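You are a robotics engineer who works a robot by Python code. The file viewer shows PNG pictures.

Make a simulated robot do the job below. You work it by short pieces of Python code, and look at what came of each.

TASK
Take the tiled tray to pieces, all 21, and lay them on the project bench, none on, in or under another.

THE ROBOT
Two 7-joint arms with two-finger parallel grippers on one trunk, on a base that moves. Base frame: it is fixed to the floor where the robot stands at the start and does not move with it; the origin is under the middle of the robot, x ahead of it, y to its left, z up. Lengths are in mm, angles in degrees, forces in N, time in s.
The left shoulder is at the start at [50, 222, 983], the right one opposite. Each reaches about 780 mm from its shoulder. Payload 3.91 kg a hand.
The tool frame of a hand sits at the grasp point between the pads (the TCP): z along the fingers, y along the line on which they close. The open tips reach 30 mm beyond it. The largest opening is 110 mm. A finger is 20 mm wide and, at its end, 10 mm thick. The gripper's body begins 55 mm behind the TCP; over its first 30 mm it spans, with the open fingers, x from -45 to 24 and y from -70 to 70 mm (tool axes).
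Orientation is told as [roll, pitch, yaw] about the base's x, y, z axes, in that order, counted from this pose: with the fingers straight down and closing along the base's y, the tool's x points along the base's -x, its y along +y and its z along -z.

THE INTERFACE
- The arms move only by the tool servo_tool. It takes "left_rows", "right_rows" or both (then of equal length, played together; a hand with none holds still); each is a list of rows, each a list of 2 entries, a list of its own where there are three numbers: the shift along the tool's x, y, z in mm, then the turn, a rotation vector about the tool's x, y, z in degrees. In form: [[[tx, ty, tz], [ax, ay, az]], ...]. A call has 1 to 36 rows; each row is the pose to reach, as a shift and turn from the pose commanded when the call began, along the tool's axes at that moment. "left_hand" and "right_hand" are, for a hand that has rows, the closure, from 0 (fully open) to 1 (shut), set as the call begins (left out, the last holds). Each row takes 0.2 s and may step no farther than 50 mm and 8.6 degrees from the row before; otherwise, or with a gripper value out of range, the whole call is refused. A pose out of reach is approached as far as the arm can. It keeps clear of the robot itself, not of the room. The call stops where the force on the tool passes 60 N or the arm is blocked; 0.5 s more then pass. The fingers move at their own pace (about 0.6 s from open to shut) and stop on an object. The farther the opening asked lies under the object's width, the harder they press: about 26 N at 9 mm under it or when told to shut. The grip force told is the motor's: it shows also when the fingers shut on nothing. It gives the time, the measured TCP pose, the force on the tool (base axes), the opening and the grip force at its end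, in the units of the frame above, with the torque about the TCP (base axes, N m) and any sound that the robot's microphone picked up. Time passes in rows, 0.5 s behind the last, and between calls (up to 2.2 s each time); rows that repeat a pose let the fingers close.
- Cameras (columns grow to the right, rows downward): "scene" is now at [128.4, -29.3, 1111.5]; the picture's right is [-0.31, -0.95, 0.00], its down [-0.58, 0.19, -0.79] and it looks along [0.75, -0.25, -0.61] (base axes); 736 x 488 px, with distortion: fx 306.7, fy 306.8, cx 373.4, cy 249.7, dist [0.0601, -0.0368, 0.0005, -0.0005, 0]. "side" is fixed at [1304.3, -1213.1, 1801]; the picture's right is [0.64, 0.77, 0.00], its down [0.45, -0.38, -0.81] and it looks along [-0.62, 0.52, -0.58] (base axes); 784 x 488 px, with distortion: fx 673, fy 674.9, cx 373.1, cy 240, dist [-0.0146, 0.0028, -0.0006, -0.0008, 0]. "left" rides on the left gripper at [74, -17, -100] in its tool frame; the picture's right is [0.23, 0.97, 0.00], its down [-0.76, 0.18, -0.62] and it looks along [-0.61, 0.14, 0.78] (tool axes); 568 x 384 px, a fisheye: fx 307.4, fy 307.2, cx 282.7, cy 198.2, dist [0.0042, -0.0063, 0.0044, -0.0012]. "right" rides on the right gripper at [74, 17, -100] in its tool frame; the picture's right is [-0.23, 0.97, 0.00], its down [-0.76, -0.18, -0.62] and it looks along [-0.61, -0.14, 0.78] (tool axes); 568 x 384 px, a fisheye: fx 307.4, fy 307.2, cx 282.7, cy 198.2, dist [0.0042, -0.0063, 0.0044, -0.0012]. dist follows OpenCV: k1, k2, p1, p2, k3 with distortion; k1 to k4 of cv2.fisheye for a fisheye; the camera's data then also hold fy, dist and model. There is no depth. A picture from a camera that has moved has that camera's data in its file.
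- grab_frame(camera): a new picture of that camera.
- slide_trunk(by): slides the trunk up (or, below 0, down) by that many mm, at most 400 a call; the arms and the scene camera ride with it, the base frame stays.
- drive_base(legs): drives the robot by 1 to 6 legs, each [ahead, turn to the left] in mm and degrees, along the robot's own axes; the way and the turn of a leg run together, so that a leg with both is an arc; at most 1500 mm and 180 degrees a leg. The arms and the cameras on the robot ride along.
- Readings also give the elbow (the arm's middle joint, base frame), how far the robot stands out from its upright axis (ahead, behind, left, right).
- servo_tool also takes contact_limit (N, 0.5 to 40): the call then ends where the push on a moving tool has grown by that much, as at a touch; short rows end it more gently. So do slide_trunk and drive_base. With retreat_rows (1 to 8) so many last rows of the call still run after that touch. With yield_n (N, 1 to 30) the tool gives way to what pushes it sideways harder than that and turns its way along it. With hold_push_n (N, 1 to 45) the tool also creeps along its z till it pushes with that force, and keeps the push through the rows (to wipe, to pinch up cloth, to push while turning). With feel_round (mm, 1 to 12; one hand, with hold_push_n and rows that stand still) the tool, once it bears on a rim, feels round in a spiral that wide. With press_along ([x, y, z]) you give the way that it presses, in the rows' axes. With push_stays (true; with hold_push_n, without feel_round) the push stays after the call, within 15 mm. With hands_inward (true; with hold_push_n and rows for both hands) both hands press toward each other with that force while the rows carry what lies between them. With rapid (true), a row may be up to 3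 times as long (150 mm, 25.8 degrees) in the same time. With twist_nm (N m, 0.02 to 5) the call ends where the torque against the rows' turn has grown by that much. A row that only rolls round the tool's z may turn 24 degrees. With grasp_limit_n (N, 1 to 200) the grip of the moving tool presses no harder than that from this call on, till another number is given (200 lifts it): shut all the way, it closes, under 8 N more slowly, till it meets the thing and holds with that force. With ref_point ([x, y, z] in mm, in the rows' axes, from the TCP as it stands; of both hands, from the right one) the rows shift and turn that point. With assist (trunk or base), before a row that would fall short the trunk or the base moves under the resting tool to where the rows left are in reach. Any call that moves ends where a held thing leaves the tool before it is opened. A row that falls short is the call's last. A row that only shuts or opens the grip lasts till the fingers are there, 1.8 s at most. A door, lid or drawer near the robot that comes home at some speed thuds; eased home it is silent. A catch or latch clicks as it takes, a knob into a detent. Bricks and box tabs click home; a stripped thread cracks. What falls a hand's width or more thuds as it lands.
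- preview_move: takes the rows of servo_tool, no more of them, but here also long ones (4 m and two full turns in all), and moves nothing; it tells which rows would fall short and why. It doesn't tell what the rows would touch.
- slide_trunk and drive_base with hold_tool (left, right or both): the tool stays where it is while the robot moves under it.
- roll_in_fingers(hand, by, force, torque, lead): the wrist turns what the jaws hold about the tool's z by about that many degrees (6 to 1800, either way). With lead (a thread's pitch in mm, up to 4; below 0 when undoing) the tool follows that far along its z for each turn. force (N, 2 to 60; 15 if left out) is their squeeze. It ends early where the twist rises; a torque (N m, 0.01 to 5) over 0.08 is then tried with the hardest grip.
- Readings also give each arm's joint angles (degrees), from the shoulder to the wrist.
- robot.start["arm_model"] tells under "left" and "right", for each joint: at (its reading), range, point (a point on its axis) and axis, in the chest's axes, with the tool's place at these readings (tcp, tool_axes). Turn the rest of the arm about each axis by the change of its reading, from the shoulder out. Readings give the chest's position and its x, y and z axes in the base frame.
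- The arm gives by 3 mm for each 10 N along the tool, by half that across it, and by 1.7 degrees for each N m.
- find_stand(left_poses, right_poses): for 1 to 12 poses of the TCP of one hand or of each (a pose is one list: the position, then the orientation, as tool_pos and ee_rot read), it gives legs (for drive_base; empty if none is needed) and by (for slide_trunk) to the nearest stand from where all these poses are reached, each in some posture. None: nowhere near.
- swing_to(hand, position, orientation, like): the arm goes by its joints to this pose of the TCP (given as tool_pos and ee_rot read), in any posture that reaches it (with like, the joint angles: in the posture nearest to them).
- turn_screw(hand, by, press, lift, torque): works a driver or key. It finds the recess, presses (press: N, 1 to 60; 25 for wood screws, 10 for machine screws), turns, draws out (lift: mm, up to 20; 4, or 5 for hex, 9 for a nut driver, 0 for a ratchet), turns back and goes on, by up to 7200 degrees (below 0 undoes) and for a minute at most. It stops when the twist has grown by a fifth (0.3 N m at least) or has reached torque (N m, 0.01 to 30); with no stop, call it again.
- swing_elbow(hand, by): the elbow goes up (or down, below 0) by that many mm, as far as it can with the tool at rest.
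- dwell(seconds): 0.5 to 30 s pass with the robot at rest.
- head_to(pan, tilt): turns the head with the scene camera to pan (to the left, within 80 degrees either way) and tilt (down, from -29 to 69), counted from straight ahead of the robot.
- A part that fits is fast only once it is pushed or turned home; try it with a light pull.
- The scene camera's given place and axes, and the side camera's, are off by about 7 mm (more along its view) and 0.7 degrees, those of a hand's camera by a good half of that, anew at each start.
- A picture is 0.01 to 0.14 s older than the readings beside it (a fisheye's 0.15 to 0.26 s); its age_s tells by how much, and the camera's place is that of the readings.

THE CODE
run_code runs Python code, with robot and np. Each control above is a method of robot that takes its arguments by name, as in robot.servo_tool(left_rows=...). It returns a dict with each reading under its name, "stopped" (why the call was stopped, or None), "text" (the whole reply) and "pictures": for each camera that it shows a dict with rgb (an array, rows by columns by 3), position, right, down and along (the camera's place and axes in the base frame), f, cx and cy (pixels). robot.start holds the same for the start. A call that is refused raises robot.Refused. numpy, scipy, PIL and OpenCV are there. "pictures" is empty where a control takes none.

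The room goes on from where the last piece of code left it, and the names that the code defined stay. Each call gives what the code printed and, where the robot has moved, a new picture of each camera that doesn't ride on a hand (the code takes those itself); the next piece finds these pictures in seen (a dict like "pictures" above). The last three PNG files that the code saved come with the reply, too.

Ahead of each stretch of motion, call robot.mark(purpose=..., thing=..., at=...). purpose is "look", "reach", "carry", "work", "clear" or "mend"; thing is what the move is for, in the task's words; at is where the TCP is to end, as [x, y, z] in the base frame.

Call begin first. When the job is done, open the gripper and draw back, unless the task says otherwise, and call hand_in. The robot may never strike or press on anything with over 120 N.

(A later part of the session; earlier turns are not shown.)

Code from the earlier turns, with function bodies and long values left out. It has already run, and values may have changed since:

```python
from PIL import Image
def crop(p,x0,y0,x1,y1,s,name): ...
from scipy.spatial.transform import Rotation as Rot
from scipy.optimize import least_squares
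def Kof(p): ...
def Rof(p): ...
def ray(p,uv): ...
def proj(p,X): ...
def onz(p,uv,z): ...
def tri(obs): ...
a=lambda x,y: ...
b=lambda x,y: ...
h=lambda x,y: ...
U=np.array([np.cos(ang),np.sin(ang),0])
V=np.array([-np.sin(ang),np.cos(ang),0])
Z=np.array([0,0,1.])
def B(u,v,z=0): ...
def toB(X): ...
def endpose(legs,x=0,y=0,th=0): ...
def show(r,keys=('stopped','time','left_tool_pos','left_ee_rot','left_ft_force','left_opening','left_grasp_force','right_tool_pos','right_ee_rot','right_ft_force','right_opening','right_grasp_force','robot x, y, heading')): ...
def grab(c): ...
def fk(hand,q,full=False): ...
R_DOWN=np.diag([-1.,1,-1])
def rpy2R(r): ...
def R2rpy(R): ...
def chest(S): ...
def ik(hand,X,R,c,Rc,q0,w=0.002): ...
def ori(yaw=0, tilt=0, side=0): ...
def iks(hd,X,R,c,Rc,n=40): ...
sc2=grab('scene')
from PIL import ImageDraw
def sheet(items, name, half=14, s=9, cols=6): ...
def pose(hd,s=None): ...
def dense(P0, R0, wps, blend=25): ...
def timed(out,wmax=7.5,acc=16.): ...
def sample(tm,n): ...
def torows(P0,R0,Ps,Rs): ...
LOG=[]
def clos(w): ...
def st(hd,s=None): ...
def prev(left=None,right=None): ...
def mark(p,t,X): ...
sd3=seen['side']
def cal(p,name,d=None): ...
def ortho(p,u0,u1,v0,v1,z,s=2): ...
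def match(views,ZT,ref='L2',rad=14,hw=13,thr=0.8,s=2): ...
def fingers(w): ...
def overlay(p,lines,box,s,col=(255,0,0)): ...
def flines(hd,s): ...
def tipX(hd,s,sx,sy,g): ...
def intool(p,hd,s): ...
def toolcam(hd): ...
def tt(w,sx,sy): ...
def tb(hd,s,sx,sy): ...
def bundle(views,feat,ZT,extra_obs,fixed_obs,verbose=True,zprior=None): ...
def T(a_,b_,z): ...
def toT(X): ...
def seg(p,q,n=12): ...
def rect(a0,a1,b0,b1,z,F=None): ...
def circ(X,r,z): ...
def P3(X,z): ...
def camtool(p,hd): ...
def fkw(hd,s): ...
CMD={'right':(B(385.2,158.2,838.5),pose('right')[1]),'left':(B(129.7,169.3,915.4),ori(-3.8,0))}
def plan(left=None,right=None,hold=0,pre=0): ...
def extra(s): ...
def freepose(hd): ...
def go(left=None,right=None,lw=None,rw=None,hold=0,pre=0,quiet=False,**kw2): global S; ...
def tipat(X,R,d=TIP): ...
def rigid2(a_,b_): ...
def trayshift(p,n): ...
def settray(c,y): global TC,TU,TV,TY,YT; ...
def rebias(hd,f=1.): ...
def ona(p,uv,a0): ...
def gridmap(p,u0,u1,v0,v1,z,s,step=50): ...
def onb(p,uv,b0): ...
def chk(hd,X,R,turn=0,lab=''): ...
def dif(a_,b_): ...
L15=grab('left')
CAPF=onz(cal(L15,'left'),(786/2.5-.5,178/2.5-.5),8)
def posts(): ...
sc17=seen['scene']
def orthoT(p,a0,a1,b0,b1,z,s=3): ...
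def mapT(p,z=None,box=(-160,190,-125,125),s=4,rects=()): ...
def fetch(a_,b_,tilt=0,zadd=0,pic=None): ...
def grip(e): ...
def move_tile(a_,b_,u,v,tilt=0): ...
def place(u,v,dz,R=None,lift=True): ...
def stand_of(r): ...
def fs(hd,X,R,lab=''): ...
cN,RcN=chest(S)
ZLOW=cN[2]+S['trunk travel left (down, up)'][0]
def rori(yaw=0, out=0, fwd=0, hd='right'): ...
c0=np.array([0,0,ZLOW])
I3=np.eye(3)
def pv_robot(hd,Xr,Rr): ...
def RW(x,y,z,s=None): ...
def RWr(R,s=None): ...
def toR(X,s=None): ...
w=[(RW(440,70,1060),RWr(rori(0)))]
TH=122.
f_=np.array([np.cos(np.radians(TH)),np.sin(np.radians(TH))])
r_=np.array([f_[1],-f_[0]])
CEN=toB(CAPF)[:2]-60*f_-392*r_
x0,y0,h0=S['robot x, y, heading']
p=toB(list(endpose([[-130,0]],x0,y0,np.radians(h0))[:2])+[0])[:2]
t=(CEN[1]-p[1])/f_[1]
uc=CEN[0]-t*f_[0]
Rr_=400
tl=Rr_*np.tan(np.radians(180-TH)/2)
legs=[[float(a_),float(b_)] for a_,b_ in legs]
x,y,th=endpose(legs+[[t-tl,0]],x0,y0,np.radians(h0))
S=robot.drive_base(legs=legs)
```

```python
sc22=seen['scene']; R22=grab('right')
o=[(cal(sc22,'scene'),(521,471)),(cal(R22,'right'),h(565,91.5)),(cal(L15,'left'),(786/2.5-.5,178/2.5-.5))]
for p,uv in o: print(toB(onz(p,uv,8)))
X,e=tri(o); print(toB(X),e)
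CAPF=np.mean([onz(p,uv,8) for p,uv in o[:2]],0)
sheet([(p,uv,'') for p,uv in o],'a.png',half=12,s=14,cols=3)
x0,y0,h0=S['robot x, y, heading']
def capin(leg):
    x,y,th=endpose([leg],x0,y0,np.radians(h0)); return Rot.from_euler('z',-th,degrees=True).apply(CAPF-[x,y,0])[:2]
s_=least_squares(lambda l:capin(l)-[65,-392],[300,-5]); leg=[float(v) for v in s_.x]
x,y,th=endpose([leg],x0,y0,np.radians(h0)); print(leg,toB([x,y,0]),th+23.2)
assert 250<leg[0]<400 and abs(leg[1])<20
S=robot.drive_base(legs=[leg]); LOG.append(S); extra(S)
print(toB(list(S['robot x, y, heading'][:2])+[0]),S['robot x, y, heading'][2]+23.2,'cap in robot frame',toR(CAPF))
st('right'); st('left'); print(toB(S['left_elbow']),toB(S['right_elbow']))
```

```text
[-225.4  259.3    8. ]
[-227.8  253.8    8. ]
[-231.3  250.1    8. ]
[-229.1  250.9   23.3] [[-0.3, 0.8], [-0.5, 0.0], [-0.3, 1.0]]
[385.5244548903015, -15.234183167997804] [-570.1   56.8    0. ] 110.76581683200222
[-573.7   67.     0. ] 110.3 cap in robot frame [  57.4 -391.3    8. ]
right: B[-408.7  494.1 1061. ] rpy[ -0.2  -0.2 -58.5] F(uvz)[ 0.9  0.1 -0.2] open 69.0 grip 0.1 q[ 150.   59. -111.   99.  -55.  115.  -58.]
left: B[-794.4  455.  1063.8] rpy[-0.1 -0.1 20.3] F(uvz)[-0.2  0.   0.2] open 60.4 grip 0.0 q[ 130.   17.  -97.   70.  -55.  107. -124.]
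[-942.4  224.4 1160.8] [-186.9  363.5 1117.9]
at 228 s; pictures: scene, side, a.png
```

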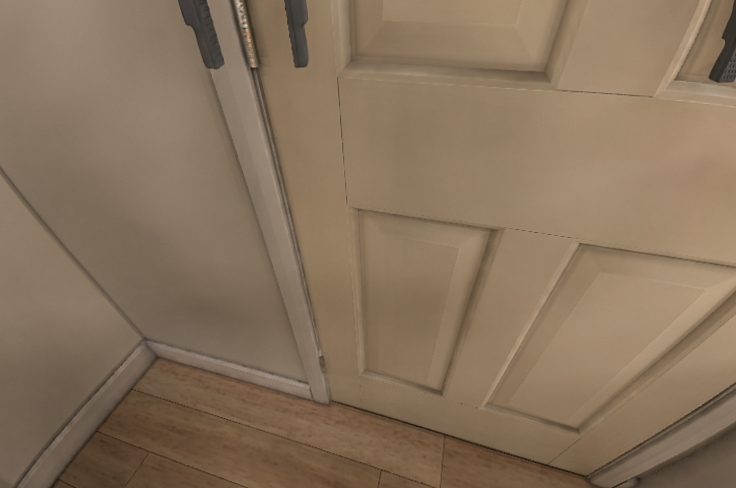

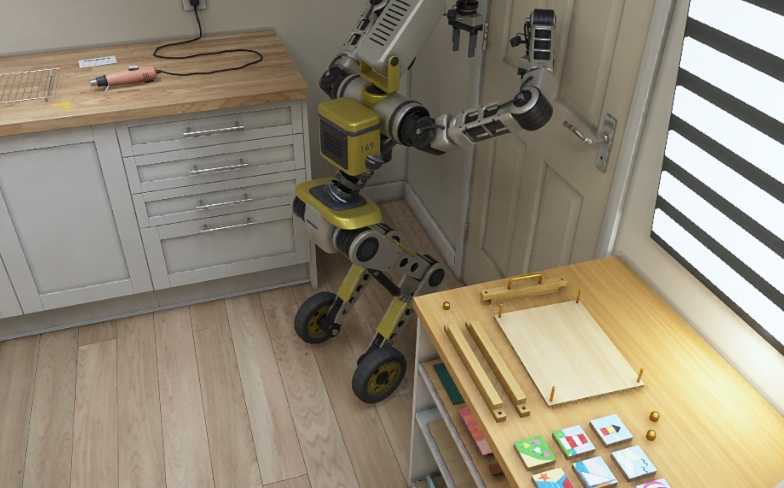

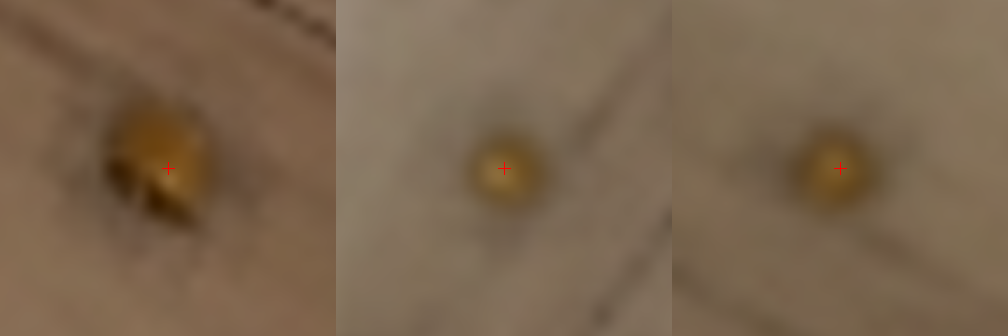

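```python
p=cal(sc22,'scene'); f2=lambda x,y:(521+(x-168)/14,471+(y-168)/14)
A_=onz(p,f2(105,165),8);B_=onz(p,f2(195,222),8); d=toR(B_)-toR(A_); print('flat face diameter dir in robot frame',d,np.degrees(np.arctan2(d[1],d[0])))
CMD['right']=pose('right'); CMD['left']=pose('left')
cN,RcN=chest(S); qR=np.array(S['right_joint angles'])
def simulate(hd,w,q0):
    Ps,Rs=sample(timed(dense(*CMD[hd],w)),16); q=np.array(q0,float)
    for X,R in zip(Ps,Rs):
        q,e,er=ik(hd,X,R.as_matrix(),cN,RcN,q,w=0.05); pts=fk(hd,q,True)[2]
        print(toB(X).round(),'el',toB(cN+RcN@pts[3]).round(),'wr',toB(cN+RcN@pts[5]).round(),q.round(),round(e,1))
wd=[(RW(235,-400,900),RWr(rori(-55)),None,60),(RW(170,-440,580),RWr(rori(-10)),None,80),(RW(62,-398,330),RWr(rori(20)))]
simulate('right',wd,qR)
prev(right=wd)
```

```text
flat face diameter dir in robot frame [ -6.6 -16.8   0. ] -111.58147791685008
[-395.  487. 1043.] el [-172.  355. 1107.] wr [-396.  487. 1233.] [ 152.   63. -115.  104.  -56.  114.  -61.] 0.0
[-365.  471. 1006.] el [-143.  338. 1070.] wr [-366.  471. 1196.] [ 156.   72. -119.  113.  -59.  114.  -67.] 0.0
[-332.  454.  965.] el [-119.  316. 1028.] wr [-338.  457. 1153.] [ 169.   82. -135.  121.  -64.  114.  -74.] 6.8
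[-300.  436.  922.] el [-97. 272. 988.] wr [-300.  436. 1112.] [ 87.  98. -56. 128. -69. 114. -87.] 0.5
[-277.  423.  873.] el [-88. 218. 989.] wr [-277.  423. 1063.] [  86.  109.  -66.  133.  -75.  104. -102.] 0.0
[-265.  414.  819.] el [-87. 188. 993.] wr [-265.  414. 1009.] [  83.  115.  -77.  136.  -83.   93. -115.] 0.0
[-255.  406.  765.] el [-87. 175. 999.] wr [-255.  406.  955.] [  79.  118.  -88.  137.  -92.   81. -124.] 0.0
[-244.  398.  710.] el [ -88.  179. 1003.] wr [-244.  398.  900.] [  75.  117.  -99.  135. -101.   70. -132.] 0.0
[-234.  390.  656.] el [ -87.  197. 1001.] wr [-234.  390.  846.] [  72.  114. -109.  131. -109.   59. -138.] 0.0
[-226.  379.  601.] el [-89. 226. 994.] wr [-226.  379.  791.] [  68.  108. -118.  125. -117.   47. -140.] 0.0
[-221.  362.  548.] el [-95. 263. 978.] wr [-221.  362.  738.] [  65.   99. -127.  118. -127.   36. -136.] 0.0
[-221.  341.  497.] el [-110.  307.  951.] wr [-221.  341.  687.] [  57.   88. -132.  111. -144.   27. -122.] 0.1
[-221.  317.  446.] el [-129.  330.  909.] wr [-221.  317.  636.] [  40.   78. -124.  103. -163.   23. -105.] 0.1
[-221.  293.  395.] el [-130.  294.  859.] wr [-222.  294.  585.] [   3.   71.  -87.   92. -163.   22. -119.] 0.2
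[-222.  273.  350.] el [-142.  263.  818.] wr [-222.  273.  540.] [  -8.   62.  -74.   81. -163.   20. -131.] 0.1
[-222.  263.  330.] el [-151.  250.  799.] wr [-222.  263.  520.] [ -11.   57.  -71.   75. -163.   18. -136.] 0.0
22 rows: right hand would fall short: row 5, 6, 7, 8, 9, 10, 11, 12, 13, 14, 15 (row 5: joint 1, 6 at its end (1 is at the shoulder); short by 44.0 mm and 4.0 degrees; another posture of the arm reaches the last pose; with assist the robot looks for a place from which the rows are in reach)
at 228 s; pictures: scene, side
```

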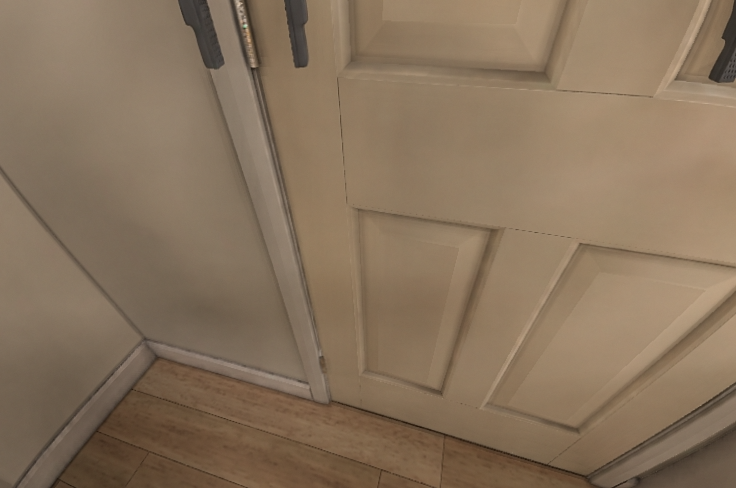

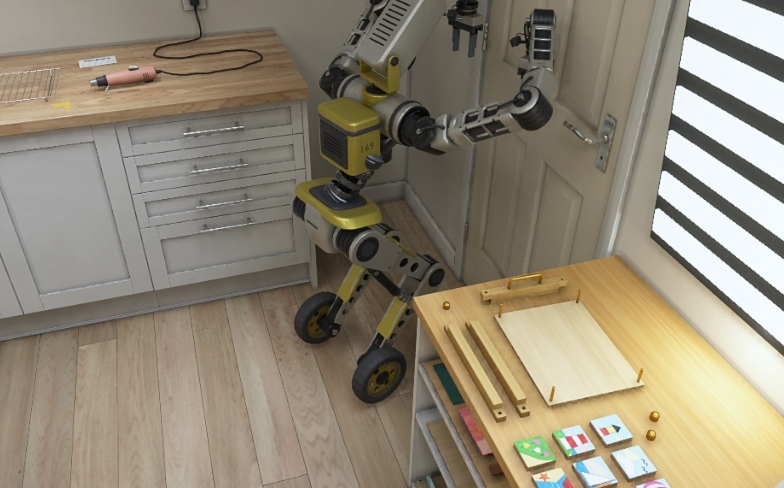

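```python
cands={
'a':[(RW(325,-345,900),RWr(rori(-65)),None,60),(RW(250,-420,620),RWr(rori(-40)),None,80),(RW(62,-398,330),RWr(rori(-22)))],
'b':[(RW(325,-345,900),RWr(rori(-65)),None,60),(RW(260,-430,600),RWr(rori(-40,10,10)),None,80),(RW(150,-440,380),RWr(rori(-25,8,5)),None,80),(RW(62,-398,310),RWr(rori(-22)))],
'c':[(RW(320,-350,880),RWr(rori(-60)),None,60),(RW(280,-380,560),RWr(rori(-30)),None,80),(RW(170,-400,360),RWr(rori(-22)),None,80),(RW(62,-398,310),RWr(rori(-22)))],
'd':[(RW(320,-350,880),RWr(rori(-60)),None,60),(RW(200,-400,600),RWr(rori(-30)),None,80),(RW(62,-400,450),RWr(rori(-22)),None,80),(RW(62,-398,310),RWr(rori(-22)))],
}
for k,w in cands.items():
    print(k,end=' '); prev(right=w)
print(toB(RW(325,-345,900)),toB(RW(250,-420,620)),toB(RW(280,-380,560)))
```

```text
a 22 rows: every row is in reach
b 23 rows: every row is in reach
c 23 rows: every row is in reach
d 22 rows: right hand would fall short: row 17 (row 17: joint 5 at its end (1 is at the shoulder); short by 16.0 mm and 1.0 degrees; another posture of the arm reaches the last pose; with assist the robot looks for a place from which the rows are in reach)
[-362.9  491.5  900. ] [-266.5  447.2  620. ] [-314.4  461.5  560. ]
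at 228 s; pictures: scene, side
```

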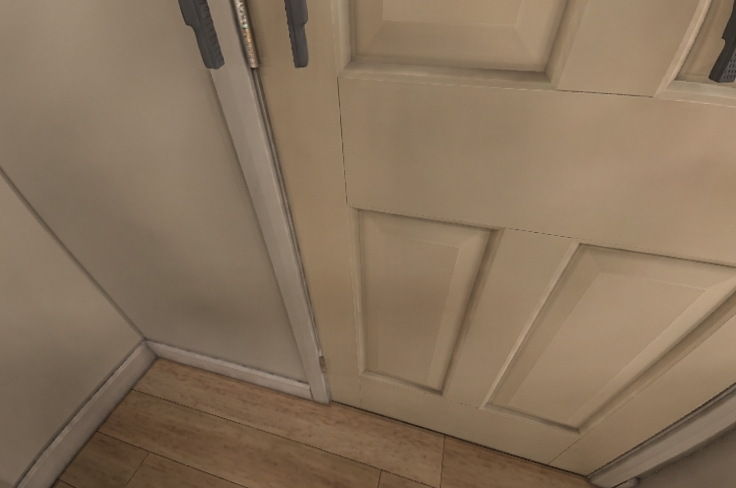

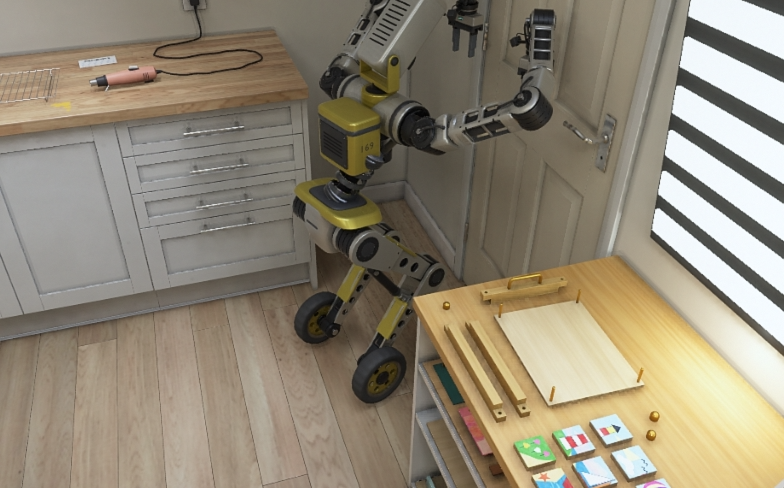

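```python
X,e=tri([(cal(sd3,'side'),(564,123)),(cal(sc2,'scene'),(3,47)),(cal(sc17,'scene'),(199,24))]); print('lever tip',toB(X),e)
X,e=tri([(cal(sd3,'side'),(590,141)),(cal(sc2,'scene'),(62,35)),(cal(sc17,'scene'),(247,21))]); print('lever root',toB(X),e)
BOX=np.array([[x,y,z] for x in(-26,26) for y in (-66,66) for z in (-55,-105)]+[[-47,y,z] for y in (-20,20) for z in (-55,-125)]+[[95,y,-105] for y in (-5,40)]+[[x,y,25] for x in (-10,10) for y in (-48,48)]+[[x,y,-190] for x in(-45,45) for y in (-45,45)])
def extent(w):
    Ps,Rs=sample(timed(dense(*CMD['right'],w)),14)
    for X,R in zip(Ps,Rs):
        pts=toB(X+R.apply(BOX)); print(toB(X).round(),'max u,v',pts[:,0].max().round(),pts[:,1].max().round())
wd=[(RW(308,-325,930),RWr(rori(-62)),None,50),(RW(255,-385,640),RWr(rori(-35)),None,80),(RW(170,-405,400),RWr(rori(-22)),None,80),(RW(62,-396,315),RWr(rori(-22)))]
prev(right=wd); extent(wd)
```

```text
lever tip [-275.1  526.8 1020.2] [[0.0, 0.2], [1.8, 0.1], [-1.8, -0.9]]
lever root [-159.7  531.7 1025.4] [[-0.6, -0.8], [1.4, 0.2], [0.1, 0.6]]
22 rows: every row is in reach
[-402.  489. 1033.] max u,v -340.0 558.0
[-387.  477.  974.] max u,v -323.0 543.0
[-371.  467.  912.] max u,v -304.0 531.0
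[-355.  461.  850.] max u,v -286.0 523.0
[-339.  454.  788.] max u,v -269.0 515.0
[-323.  448.  725.] max u,v -252.0 507.0
[-308.  440.  663.] max u,v -237.0 496.0
[-294.  427.  601.] max u,v -223.0 481.0
[-281.  409.  540.] max u,v -212.0 461.0
[-269.  391.  479.] max u,v -200.0 441.0
[-256.  368.  420.] max u,v -189.0 416.0
[-243.  330.  371.] max u,v -176.0 377.0
[-230.  284.  333.] max u,v -163.0 332.0
[-224.  263.  315.] max u,v -157.0 310.0
at 228 s; pictures: scene, side
```

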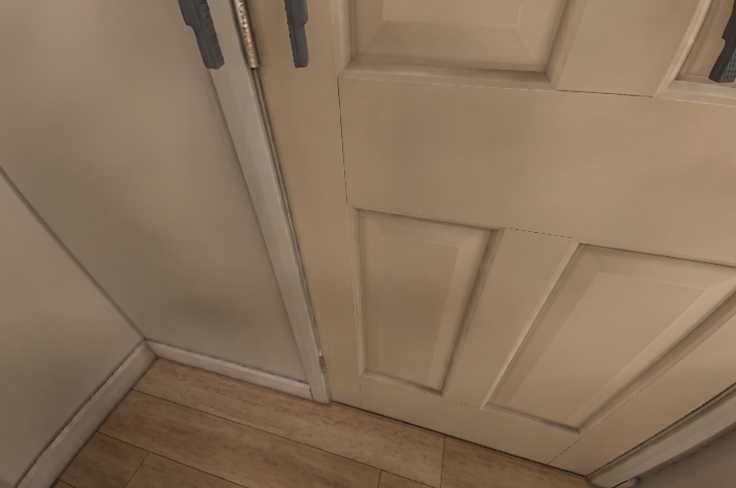

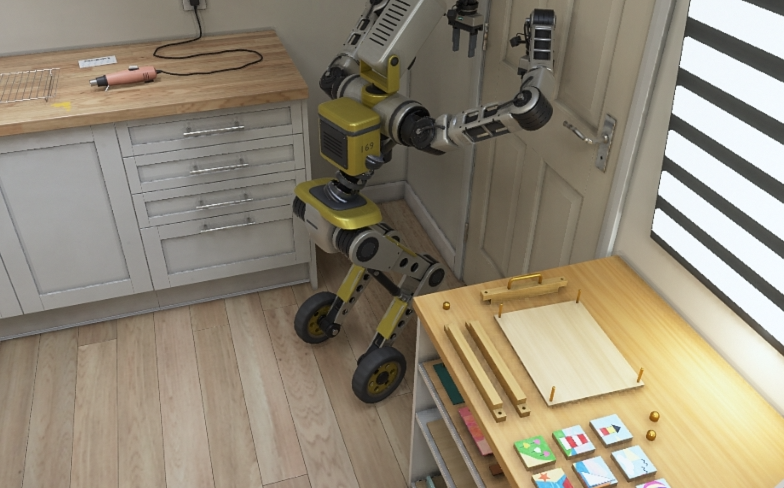

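```python
mark('mend','fallen corner cap of the tiled tray',wd[-1][0])
go(right=wd,rw=40)
print(toR(pose('right')[0]),toR(S['right_elbow']),S['trunk travel left (down, up)'],S['chest position'])
R23=grab('right')
overlay(cal(R23,'right'),[CAPF],(0,0,568,384),2).save('a.png')
```

```text
right: B[-220.1  262.7  316.2] rpy[ 0.2  0.3 -1.5] F(uvz)[-0.4 -0.4  0.7] open 39.9 grip 0.1 q[  -8.   54.  -75.   70. -163.   16.  -93.]
     err [3.8 0.2 1. ] 22 rows
[  60.4 -399.6  316.2] [  31.6 -454.7  786.2] [-217.0, 266.0] [-73.2, -64.9, 975.8]
at 233 s; pictures: scene, side, a.png
```

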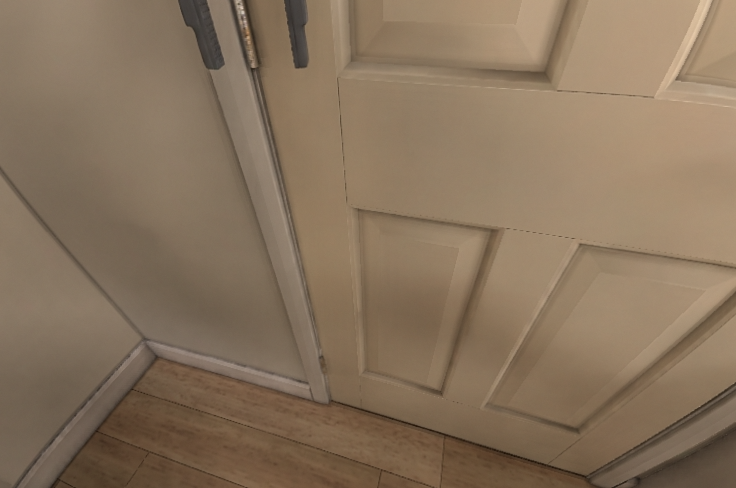

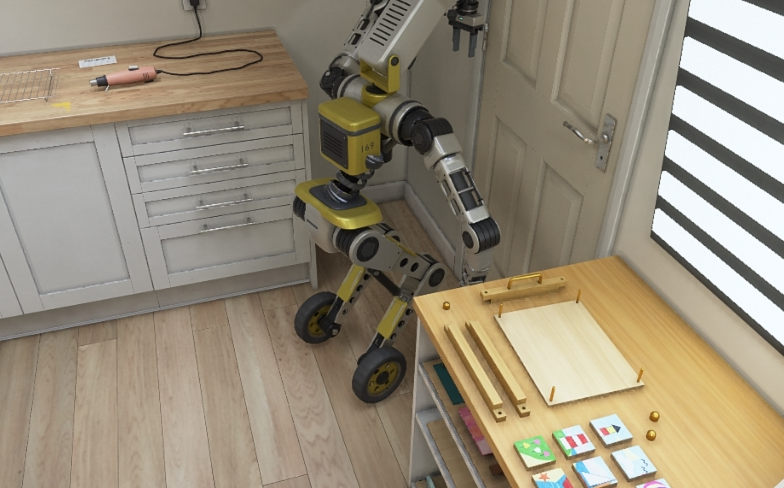

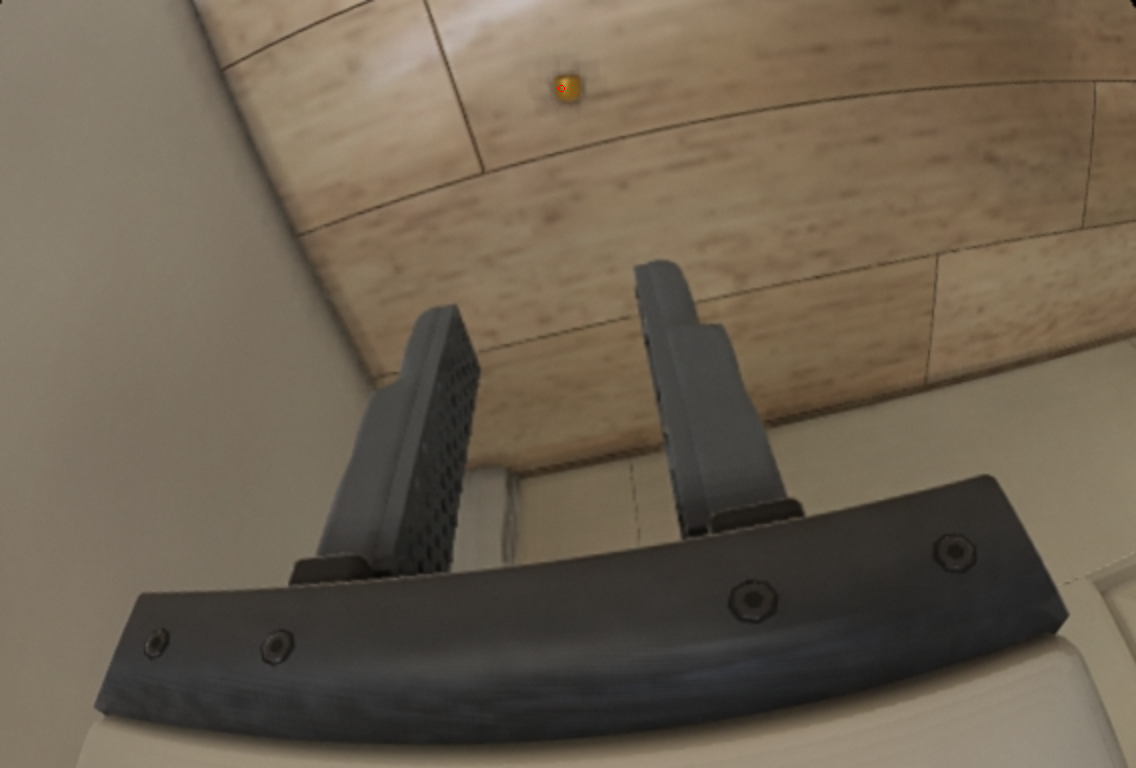

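```python
mark('mend','fallen corner cap of the tiled tray',pose('right')[0]-Z*214)
S=robot.slide_trunk(by=-214); LOG.append(S); extra(S)
st('right'); st('left'); print(S['trunk travel left (down, up)'],S['chest position'])
CMD['right']=pose('right'); CMD['left']=pose('left')
R24=grab('right')
overlay(cal(R24,'right'),[CAPF],(0,0,568,384),2).save('a.png')
cu=toB(CAPF); gridmap(cal(R24,'right'),cu[0]-40,cu[0]+40,cu[1]-40,cu[1]+40,8,10,10).save('b.png')
```

```text
right: B[-220.8  262.9  101. ] rpy[ 0.1  0.3 -1.5] F(uvz)[-0.6  0.6  0.5] open 39.9 grip 0.1 q[  -8.   55.  -75.   70. -163.   16.  -93.]
left: B[-795.8  456.3  849.8] rpy[-0.1 -0.1 20.3] F(uvz)[ 0.2 -0.2  0.1] open 60.4 grip 0.0 q[ 130.   16.  -97.   70.  -55.  107. -124.]
[-3.0, 480.0] [-72.3, -65.9, 760.8]
at 236 s; pictures: scene, side, a.png, b.png
```

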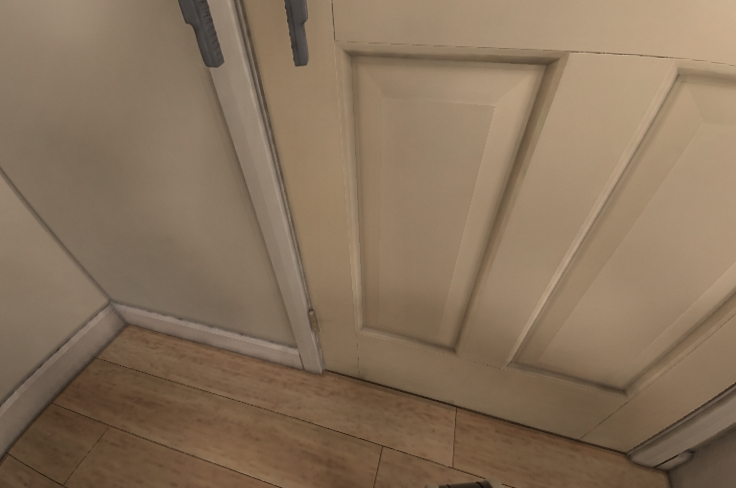

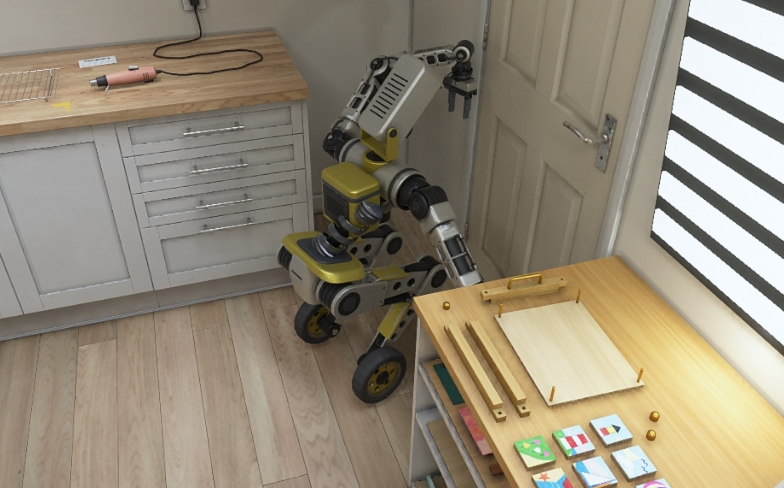

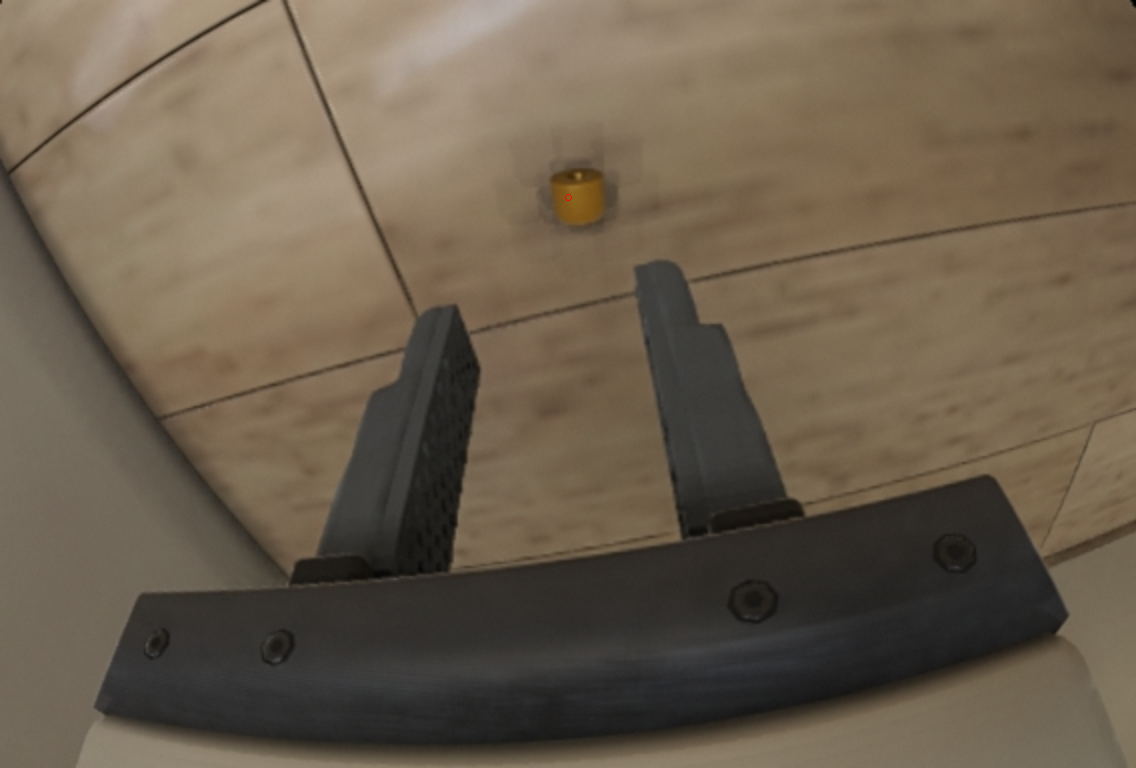

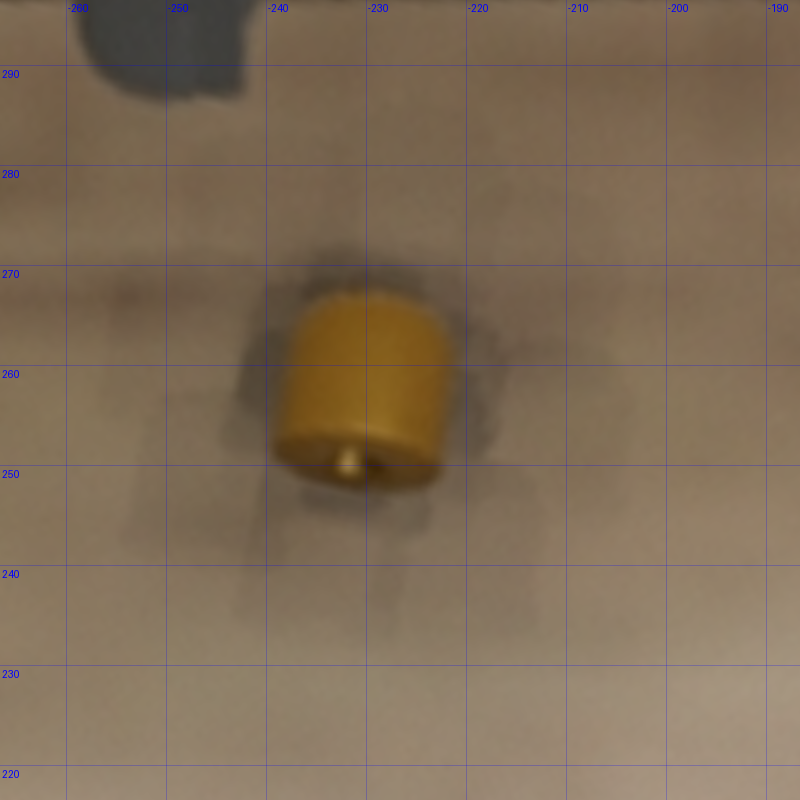

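```python
Rg=ori(-7); G=B(-230.2,257,31)
w=[(G+Z*30,Rg,25,10),(G,Rg,10)]
prev(right=w+[(G-Z*8,Rg)])
mark('mend','fallen corner cap of the tiled tray',G-Z*6)
go(right=w,rw=36)
R25=grab('right')
p=cal(R25,'right'); X,R=pose('right')
im=gridmap(p,-265,-195,222,292,8,10,10); d=ImageDraw.Draw(im); t=toB(X+R[:,2]*(X[2]-8)); d.ellipse([(t[0]+265)*10-5,(292-t[1])*10-5,(t[0]+265)*10+5,(292-t[1])*10+5],outline=(255,0,0)); im.save('b.png')
crop(R25,140,40,440,260,4,'a.png')
```

```text
6 rows: every row is in reach
right: B[-230.7  256.2   33.3] rpy[ 0.2 -0.2 -7.1] F(uvz)[-0.7 -0.5  0.3] open 36.0 grip 0.1 q[  -3.   37.  -81.   40. -143.    4. -107.]
     err [-0.4 -0.7  2.2] 5 rows
at 238 s; pictures: scene, side, b.png, a.png
```

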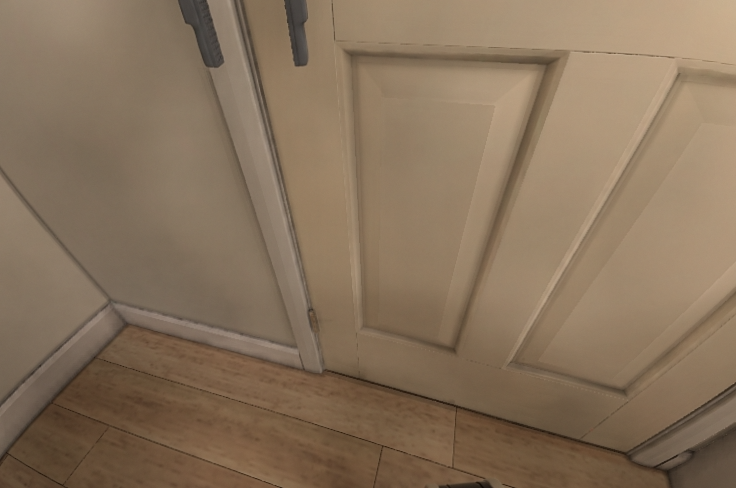

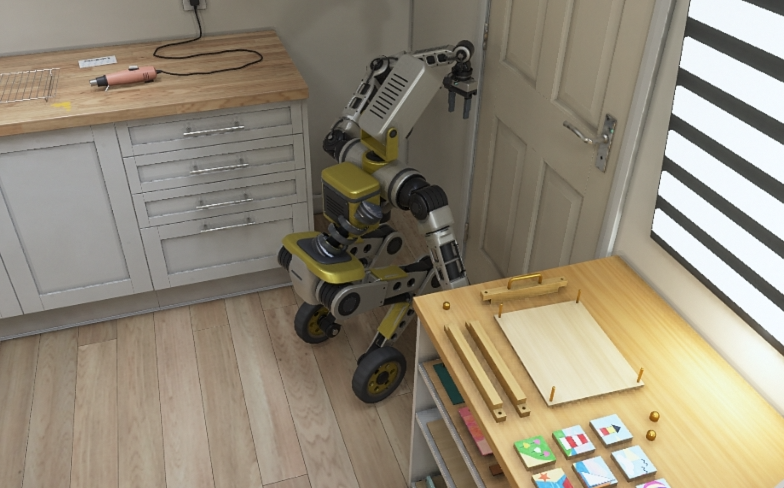

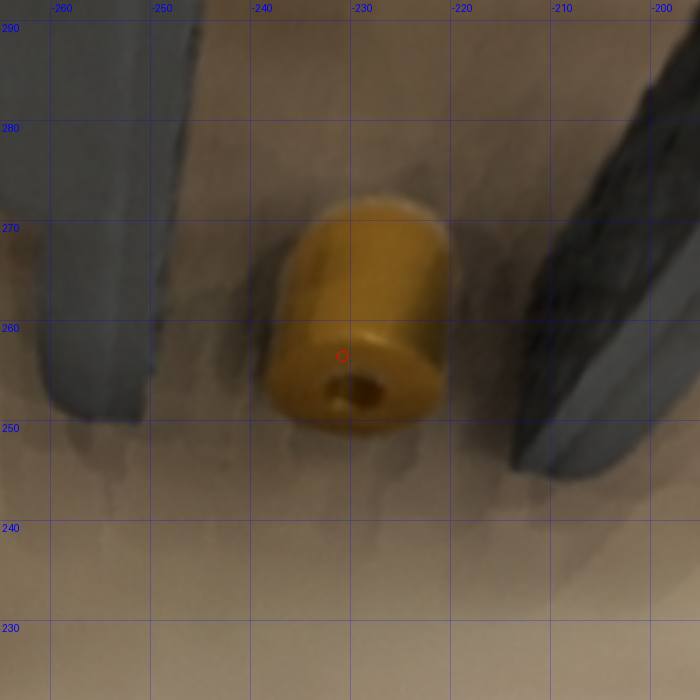

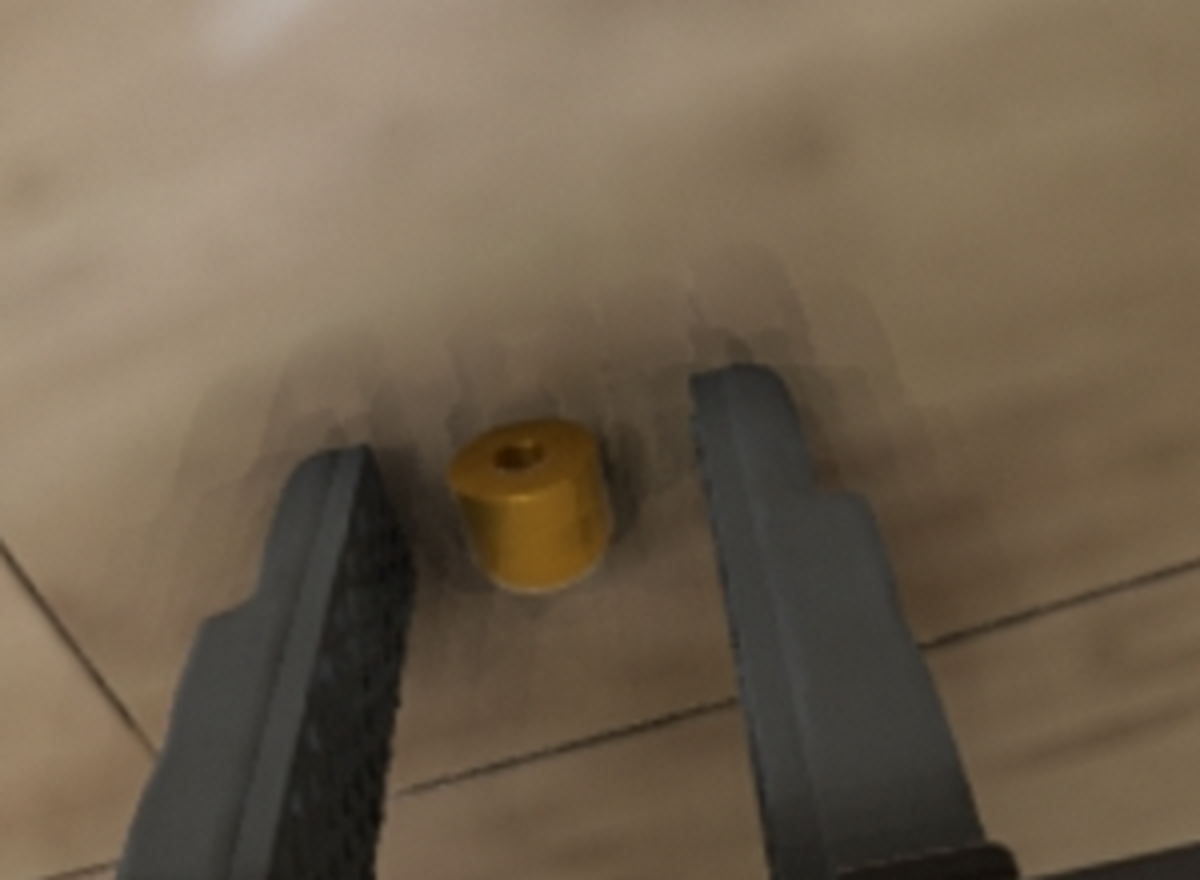

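```python
X,R=CMD['right']; G=X+U*1.3+V*2.3
go(right=[(G-Z*3,R,4,0),(G-Z*12,R,3)],contact_limit=3)
R26=grab('right'); crop(R26,140,40,440,260,4,'a.png')
print(pose('right')[0][2])
```

```text
!! stopped in row 3 (right hand): the force on the tool changed by as much as was asked; the commanded pose now lies on the row's line, as far along as the tool got {'stopped in row 3 (right hand)': "the force on the tool changed by as much as was asked; the commanded pose now lies on the row's line, as far along as the tool got"}
  (aim reset)
right: B[-228.5  257.    29.8] rpy[ 0.1 -0.1 -7. ] F(uvz)[ 0.3 -0.6  1.4] open 35.7 grip 0.2 q[  -1.   36.  -84.   39. -140.    3. -107.]
     err [ 0.4 -2.2 10.4] 4 rows
29.8
at 239 s; pictures: scene, side, a.png
```

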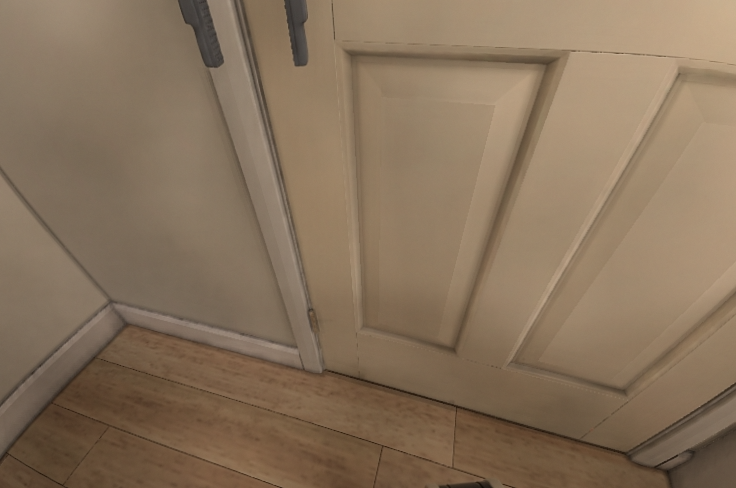

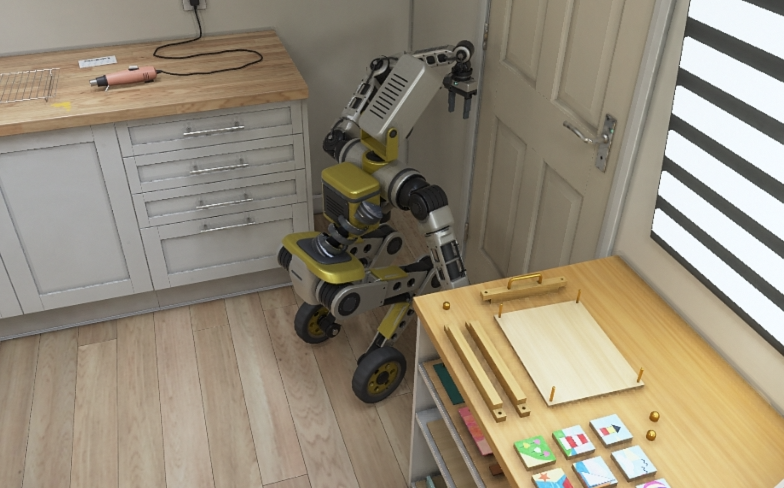

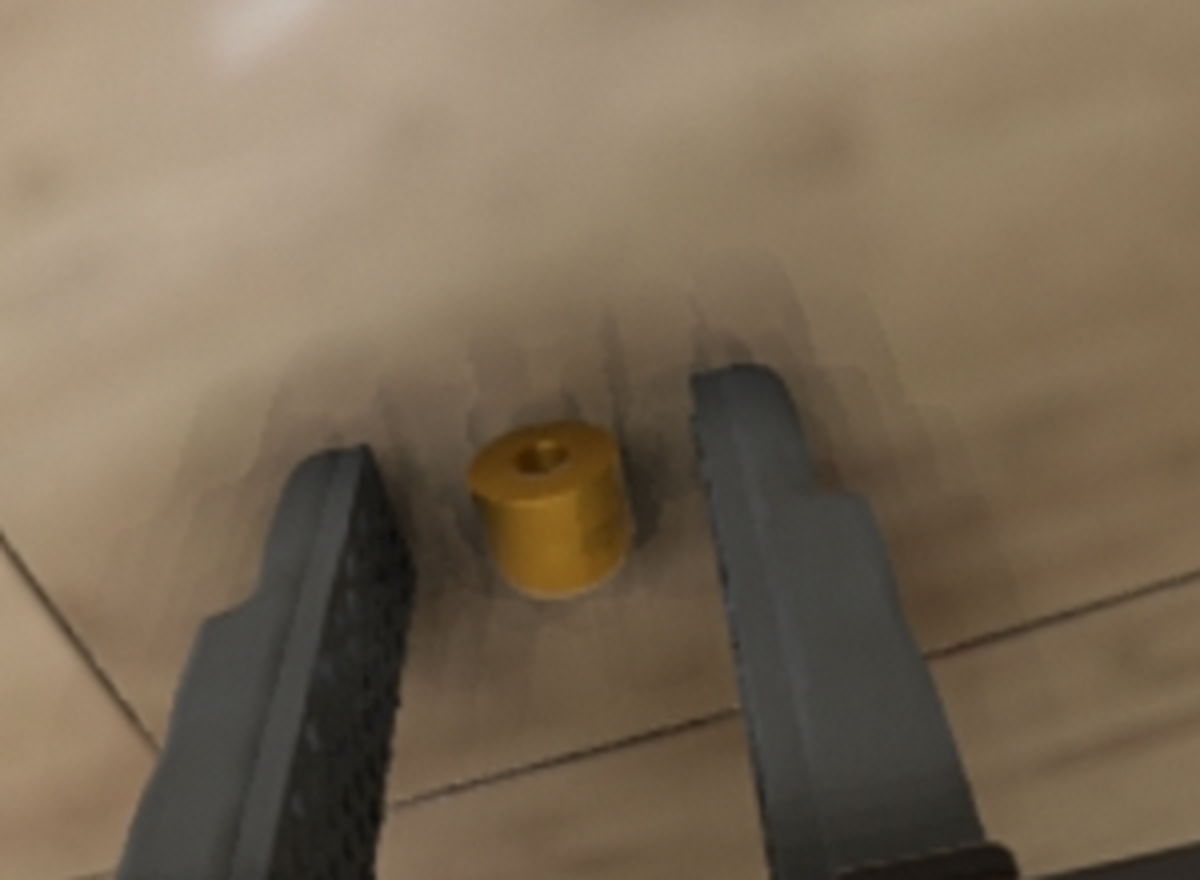

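```python
X,R=CMD['right']
go(right=[(X,R)],rw=0,grasp_limit_n=14,hold=4)
R27=grab('right')
if 14.5<S['right_opening']<17.5:
    go(right=[(X+Z*40,R,12)])
R28=grab('right')
Image.fromarray(np.hstack([R27['rgb'][90:230,200:360],R28['rgb'][90:230,200:360]])).resize((1600,700),Image.LANCZOS).save('a.png')
```

```text
right: B[-228.7  259.9   30. ] rpy[ 0.1 -0.1 -7. ] F(uvz)[ 0.8 -0.2 -0.7] open 15.5 grip 13.0 q[  -1.   36.  -84.   38. -140.    3. -107.]
     err [-0.3  2.9  0.8] 5 rows
right: B[-229.   257.7   69.6] rpy[ 0.1 -0.2 -7. ] F(uvz)[-0.   0.1 -1.6] open 15.5 grip 12.0 q[ -12.   46.  -65.   60. -154.   14. -105.]
     err [-0.4  0.7  0.7] 4 rows
at 242 s; pictures: scene, side, a.png
```

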